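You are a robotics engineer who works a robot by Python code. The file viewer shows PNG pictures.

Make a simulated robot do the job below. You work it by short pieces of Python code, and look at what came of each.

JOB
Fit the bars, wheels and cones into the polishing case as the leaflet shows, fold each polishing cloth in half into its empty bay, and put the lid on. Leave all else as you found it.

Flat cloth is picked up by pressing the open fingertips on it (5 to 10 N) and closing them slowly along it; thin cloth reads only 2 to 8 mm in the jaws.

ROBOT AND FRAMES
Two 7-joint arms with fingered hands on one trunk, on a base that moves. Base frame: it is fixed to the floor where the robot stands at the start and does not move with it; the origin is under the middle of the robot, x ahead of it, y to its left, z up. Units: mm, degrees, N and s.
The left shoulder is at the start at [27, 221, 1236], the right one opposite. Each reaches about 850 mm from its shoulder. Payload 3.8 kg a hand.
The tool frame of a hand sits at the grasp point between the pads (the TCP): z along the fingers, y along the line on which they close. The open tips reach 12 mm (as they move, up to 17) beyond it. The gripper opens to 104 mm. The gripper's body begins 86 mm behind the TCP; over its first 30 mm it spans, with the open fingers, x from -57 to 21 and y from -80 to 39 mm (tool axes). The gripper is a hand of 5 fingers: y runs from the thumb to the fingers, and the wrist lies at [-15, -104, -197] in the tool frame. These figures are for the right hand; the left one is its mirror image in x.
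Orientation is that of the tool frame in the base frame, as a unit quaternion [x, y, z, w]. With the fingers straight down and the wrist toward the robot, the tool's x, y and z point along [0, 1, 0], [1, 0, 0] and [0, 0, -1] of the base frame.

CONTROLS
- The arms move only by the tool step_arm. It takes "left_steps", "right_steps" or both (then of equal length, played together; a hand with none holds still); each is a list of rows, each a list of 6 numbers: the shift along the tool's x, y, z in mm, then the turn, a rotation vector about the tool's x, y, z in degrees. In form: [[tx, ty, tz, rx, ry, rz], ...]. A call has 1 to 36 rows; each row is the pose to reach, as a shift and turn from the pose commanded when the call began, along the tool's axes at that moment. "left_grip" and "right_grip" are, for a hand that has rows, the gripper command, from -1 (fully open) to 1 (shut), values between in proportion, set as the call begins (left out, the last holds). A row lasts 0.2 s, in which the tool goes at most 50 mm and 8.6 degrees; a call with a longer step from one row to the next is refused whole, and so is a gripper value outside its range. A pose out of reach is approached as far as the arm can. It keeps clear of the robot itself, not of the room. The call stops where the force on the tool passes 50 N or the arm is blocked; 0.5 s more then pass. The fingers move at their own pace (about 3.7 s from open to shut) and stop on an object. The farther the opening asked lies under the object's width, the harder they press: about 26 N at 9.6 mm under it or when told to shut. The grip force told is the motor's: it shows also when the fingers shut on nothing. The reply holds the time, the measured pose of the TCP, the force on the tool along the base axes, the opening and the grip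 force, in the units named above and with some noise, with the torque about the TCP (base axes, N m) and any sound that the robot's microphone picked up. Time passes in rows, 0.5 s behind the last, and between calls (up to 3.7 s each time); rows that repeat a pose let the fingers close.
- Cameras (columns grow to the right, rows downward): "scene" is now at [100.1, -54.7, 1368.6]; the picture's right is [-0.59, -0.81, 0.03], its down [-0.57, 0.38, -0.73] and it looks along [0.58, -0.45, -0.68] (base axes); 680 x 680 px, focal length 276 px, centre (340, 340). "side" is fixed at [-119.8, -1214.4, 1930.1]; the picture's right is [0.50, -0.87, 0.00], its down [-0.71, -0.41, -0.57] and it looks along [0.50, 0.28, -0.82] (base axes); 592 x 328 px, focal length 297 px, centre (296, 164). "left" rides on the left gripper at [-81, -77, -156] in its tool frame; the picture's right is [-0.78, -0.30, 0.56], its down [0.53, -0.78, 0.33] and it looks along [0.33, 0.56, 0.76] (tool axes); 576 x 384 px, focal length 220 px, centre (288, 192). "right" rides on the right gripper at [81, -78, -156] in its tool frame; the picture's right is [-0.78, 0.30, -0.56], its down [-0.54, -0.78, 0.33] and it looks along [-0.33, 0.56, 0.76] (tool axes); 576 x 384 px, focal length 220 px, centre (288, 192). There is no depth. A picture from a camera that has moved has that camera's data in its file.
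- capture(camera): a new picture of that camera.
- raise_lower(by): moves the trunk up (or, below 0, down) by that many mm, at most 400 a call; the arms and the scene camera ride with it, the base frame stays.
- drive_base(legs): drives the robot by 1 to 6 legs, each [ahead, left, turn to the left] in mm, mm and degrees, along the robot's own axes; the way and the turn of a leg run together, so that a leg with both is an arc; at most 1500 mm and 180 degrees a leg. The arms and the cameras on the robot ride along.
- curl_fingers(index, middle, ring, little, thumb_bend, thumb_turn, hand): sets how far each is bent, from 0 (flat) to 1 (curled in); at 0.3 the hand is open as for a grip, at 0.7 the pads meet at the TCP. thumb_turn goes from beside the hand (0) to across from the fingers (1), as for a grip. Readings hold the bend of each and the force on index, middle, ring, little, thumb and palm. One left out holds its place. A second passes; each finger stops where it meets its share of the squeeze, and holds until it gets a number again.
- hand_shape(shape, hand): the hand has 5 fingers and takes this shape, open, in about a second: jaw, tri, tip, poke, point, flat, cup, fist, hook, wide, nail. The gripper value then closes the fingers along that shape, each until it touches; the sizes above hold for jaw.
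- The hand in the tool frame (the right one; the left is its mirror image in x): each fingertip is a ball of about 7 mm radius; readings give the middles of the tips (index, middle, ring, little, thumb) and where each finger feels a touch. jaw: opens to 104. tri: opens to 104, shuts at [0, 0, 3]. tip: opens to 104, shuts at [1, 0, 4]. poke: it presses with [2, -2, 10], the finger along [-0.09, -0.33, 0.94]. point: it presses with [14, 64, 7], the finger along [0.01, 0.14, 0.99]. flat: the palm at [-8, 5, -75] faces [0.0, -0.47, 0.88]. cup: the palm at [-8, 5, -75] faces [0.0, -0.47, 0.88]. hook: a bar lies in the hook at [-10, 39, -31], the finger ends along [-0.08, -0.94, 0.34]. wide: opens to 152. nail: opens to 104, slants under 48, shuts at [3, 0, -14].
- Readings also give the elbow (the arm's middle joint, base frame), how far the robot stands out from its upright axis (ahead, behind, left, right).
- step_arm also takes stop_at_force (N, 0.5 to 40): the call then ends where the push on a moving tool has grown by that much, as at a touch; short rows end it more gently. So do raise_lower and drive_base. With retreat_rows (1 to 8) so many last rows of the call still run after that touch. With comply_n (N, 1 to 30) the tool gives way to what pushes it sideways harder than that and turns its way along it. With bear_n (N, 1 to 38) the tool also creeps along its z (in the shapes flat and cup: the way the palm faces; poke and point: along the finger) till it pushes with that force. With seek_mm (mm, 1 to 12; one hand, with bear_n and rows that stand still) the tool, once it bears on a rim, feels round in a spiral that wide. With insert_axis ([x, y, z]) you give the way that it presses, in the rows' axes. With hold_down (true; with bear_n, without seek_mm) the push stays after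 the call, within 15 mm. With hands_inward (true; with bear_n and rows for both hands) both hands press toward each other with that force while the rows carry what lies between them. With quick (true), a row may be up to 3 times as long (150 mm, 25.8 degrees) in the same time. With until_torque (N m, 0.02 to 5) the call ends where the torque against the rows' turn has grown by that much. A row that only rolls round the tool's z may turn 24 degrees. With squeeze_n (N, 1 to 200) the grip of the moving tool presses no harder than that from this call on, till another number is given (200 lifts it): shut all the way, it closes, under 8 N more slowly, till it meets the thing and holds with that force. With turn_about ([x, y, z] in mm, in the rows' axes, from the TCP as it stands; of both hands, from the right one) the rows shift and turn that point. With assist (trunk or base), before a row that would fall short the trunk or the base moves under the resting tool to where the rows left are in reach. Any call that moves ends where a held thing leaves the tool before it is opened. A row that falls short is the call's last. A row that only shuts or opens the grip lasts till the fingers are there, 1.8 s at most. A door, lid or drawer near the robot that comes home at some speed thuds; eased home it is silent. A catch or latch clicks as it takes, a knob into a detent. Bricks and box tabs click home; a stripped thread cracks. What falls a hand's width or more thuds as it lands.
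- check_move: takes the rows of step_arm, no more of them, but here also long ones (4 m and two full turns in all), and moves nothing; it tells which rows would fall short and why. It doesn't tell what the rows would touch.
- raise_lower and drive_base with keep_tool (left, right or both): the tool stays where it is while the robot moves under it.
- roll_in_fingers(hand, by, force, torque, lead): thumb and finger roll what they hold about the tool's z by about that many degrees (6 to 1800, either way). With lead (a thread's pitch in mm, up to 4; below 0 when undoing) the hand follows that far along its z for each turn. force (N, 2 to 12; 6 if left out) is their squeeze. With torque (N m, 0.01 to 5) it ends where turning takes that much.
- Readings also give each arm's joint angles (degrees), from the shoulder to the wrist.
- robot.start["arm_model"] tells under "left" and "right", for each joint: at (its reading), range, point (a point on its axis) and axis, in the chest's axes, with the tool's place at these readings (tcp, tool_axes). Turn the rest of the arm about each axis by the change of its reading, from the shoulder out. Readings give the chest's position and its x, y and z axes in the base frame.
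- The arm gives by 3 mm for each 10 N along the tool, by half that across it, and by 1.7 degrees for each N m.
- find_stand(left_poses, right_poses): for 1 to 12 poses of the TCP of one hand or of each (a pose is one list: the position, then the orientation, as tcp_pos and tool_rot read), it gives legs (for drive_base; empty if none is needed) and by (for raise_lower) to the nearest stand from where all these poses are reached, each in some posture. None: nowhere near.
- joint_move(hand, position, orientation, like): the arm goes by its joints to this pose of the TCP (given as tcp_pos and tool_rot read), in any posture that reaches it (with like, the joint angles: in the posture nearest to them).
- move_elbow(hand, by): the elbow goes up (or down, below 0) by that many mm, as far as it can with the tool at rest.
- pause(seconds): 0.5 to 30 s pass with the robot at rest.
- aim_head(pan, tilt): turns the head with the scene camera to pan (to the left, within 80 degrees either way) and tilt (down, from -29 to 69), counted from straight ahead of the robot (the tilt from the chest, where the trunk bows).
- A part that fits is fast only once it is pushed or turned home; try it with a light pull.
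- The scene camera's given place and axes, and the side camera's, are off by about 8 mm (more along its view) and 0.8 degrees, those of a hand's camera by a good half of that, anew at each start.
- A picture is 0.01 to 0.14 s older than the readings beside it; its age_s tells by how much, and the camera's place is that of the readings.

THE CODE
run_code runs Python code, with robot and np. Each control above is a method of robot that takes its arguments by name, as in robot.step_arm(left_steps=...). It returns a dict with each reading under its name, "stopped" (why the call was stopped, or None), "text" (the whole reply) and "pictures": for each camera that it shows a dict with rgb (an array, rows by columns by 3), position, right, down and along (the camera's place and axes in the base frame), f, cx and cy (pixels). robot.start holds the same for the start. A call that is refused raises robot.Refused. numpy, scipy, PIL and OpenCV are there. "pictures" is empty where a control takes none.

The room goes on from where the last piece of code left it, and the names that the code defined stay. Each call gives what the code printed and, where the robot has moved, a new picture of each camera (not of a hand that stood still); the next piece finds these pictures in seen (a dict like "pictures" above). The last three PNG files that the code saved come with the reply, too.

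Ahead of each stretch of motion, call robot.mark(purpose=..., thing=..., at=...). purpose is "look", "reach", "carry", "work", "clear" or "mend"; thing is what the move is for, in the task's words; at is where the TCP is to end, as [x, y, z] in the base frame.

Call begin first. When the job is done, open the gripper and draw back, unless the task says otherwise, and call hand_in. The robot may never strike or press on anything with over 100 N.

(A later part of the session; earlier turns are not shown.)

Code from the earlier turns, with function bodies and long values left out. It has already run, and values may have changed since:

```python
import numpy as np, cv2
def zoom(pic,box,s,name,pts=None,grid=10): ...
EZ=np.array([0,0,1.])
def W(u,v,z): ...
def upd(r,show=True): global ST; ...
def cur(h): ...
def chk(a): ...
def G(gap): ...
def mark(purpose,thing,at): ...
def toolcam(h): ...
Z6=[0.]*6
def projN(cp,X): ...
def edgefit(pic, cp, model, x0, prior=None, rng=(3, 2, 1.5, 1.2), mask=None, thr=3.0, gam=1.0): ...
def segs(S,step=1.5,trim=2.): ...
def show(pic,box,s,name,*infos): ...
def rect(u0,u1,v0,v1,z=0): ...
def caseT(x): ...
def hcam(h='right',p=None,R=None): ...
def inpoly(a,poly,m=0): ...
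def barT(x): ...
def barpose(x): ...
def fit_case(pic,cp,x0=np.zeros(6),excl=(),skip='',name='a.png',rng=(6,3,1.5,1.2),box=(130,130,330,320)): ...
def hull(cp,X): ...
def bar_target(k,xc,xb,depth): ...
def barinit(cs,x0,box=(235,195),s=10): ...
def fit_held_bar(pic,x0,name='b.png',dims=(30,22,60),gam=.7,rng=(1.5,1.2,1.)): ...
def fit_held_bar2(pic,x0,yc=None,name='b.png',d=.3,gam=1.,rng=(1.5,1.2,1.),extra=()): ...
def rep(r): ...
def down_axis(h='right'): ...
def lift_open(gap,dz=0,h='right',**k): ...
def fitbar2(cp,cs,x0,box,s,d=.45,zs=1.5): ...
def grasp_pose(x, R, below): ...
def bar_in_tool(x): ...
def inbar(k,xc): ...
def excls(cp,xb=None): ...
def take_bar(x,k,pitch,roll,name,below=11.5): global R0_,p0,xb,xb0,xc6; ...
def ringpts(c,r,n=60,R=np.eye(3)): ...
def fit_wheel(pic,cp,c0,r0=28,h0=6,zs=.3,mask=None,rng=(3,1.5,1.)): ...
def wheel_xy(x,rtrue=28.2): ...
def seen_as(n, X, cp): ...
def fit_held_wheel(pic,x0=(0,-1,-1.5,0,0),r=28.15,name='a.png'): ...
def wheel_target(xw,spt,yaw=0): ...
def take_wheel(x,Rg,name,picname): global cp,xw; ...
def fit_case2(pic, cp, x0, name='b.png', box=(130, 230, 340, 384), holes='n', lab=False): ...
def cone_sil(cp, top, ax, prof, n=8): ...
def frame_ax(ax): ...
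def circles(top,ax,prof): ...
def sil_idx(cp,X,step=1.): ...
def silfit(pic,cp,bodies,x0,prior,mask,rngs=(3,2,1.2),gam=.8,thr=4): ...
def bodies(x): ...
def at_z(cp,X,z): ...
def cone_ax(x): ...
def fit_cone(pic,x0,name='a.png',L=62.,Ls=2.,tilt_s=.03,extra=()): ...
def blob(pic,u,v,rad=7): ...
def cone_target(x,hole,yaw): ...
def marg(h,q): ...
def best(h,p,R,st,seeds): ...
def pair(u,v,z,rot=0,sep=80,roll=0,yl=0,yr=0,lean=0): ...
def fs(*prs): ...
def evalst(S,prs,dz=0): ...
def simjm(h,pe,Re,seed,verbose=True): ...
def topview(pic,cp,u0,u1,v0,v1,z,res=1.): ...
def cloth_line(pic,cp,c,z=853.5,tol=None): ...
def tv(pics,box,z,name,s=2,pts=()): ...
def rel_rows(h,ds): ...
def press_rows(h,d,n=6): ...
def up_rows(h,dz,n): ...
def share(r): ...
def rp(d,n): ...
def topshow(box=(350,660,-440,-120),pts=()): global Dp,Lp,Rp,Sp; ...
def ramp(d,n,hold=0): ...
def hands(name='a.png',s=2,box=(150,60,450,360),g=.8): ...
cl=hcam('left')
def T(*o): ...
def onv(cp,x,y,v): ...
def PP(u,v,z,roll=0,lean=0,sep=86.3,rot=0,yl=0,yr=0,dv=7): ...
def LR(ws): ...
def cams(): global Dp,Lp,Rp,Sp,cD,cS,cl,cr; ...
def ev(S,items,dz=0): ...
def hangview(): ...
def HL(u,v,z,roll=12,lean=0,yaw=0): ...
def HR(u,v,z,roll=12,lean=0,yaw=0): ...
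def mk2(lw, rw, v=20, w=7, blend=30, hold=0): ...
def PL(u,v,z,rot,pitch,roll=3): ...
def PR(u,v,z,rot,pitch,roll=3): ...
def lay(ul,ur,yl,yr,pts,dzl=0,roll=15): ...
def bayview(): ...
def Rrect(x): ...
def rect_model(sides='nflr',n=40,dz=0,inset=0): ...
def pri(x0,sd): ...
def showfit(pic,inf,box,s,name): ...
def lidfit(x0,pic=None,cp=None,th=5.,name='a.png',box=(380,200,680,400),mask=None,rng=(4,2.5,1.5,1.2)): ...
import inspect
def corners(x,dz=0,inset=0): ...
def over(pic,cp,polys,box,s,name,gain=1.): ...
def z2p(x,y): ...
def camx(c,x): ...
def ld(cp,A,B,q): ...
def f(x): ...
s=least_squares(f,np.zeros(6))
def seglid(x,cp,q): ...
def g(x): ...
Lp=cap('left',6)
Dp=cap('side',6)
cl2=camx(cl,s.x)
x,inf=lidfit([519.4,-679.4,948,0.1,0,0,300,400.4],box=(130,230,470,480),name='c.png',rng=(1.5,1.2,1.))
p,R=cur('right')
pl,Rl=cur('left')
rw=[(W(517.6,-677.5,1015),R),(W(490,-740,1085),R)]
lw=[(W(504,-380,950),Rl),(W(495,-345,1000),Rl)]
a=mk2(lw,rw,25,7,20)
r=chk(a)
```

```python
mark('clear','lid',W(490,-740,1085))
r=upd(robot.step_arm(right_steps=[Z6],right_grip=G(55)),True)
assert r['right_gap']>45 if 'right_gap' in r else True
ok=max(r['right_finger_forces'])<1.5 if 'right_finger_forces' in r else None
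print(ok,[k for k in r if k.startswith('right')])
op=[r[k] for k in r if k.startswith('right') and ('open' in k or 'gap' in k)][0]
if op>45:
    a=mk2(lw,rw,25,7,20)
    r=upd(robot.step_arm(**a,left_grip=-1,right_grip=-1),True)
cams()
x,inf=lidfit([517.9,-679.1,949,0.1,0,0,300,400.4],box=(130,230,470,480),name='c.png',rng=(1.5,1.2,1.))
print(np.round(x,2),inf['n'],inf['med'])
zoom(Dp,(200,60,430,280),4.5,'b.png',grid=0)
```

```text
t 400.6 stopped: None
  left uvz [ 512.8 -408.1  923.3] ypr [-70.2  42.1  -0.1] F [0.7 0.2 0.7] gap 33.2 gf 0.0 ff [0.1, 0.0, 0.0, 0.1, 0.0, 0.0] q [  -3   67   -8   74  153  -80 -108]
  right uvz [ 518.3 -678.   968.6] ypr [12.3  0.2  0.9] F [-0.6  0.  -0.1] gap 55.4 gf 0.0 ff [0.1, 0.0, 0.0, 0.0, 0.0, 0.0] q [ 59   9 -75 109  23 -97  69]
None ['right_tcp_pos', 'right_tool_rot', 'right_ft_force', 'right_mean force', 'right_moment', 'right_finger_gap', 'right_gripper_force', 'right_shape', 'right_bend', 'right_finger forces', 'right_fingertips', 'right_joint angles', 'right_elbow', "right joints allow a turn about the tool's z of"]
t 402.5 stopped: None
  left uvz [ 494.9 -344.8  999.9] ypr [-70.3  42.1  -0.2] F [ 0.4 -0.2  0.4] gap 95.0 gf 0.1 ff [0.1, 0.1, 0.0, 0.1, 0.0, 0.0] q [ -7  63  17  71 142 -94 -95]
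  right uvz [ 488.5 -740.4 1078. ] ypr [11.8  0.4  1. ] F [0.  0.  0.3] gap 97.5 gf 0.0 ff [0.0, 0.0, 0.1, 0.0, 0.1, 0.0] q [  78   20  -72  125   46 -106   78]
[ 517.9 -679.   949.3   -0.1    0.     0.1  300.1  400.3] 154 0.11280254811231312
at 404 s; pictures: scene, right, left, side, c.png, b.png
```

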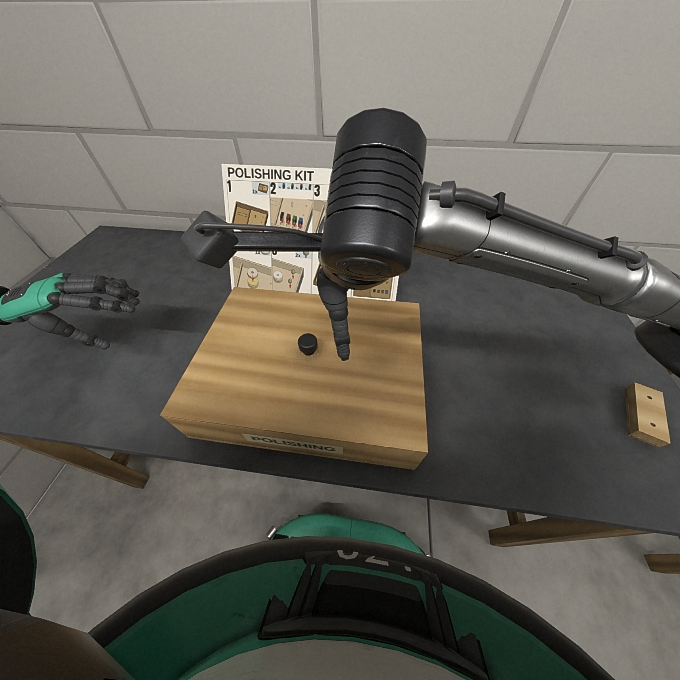

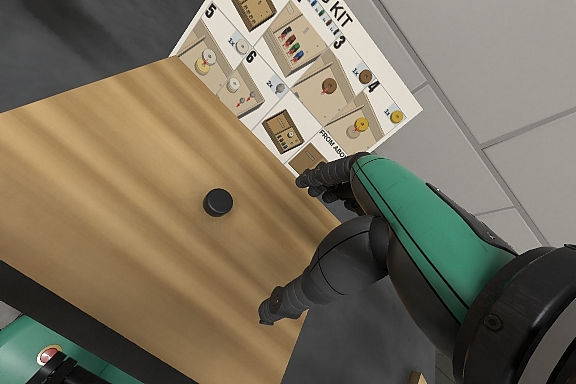

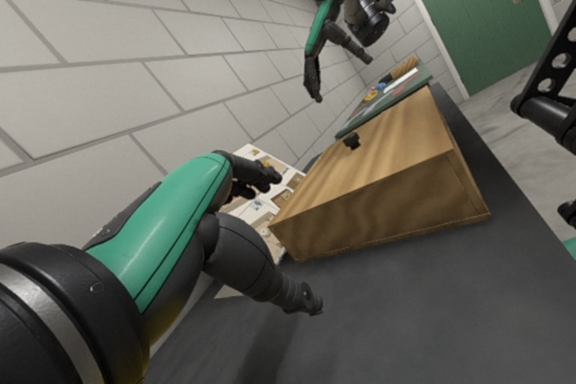

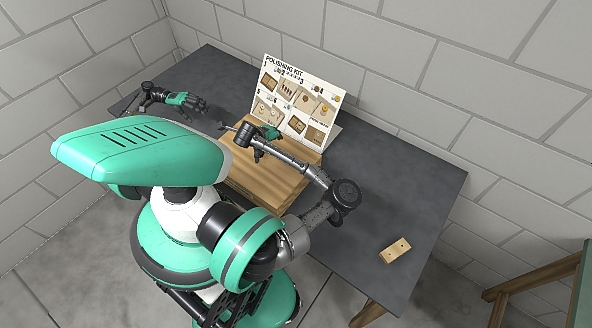

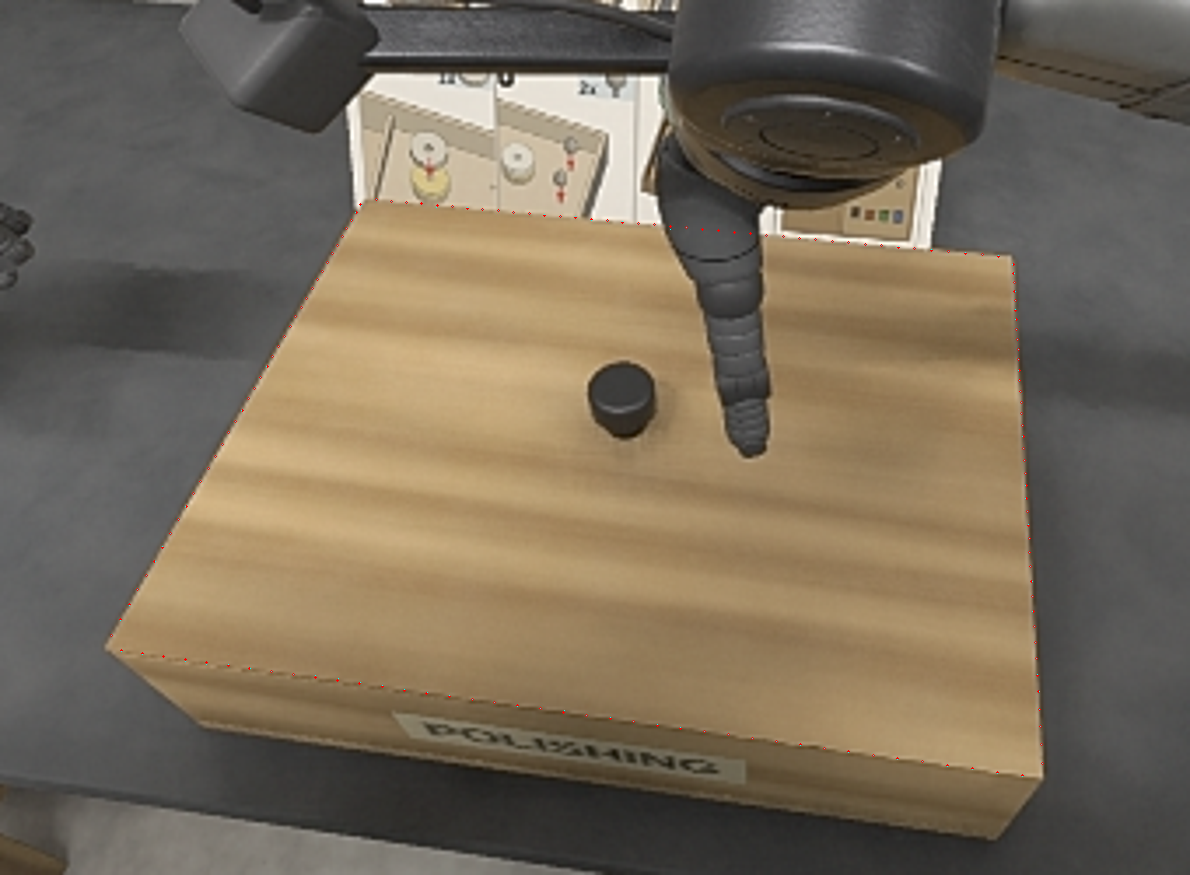

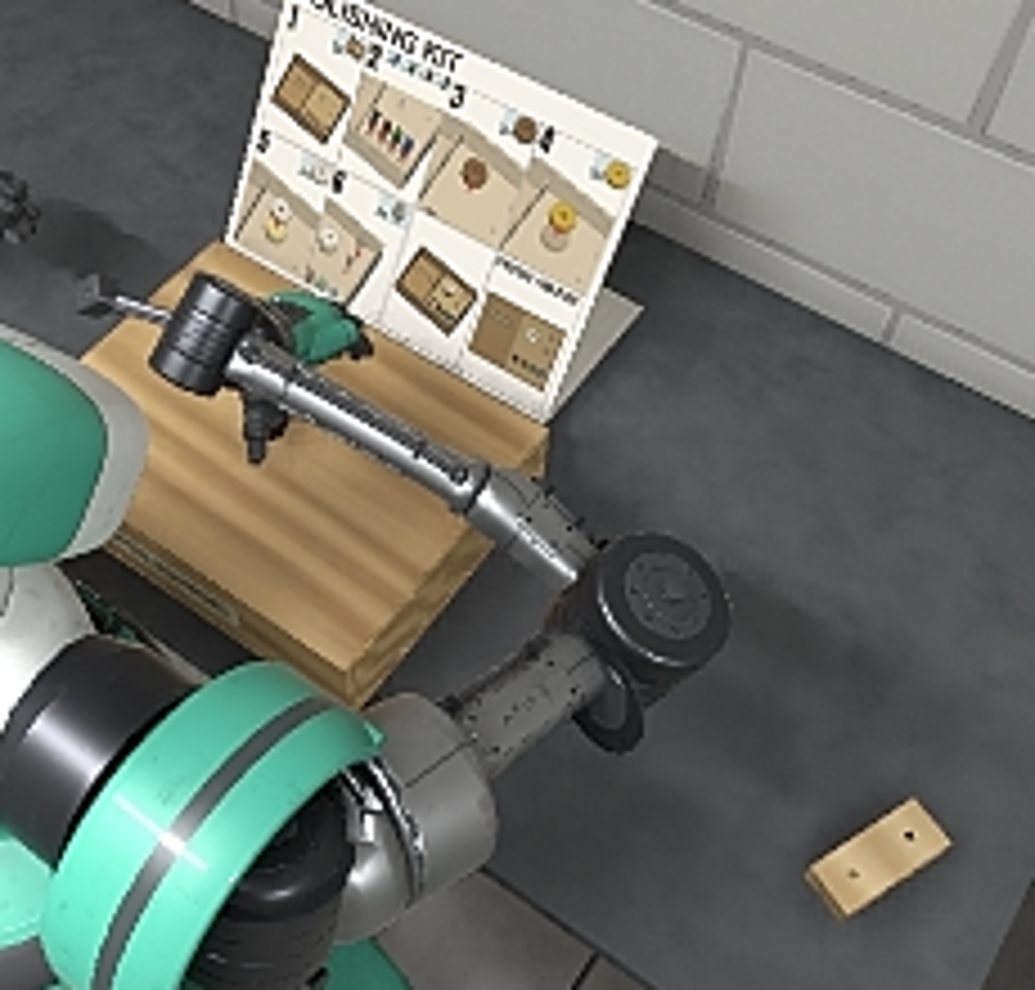

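Request:
hand_in()

```text
Handed in.
```

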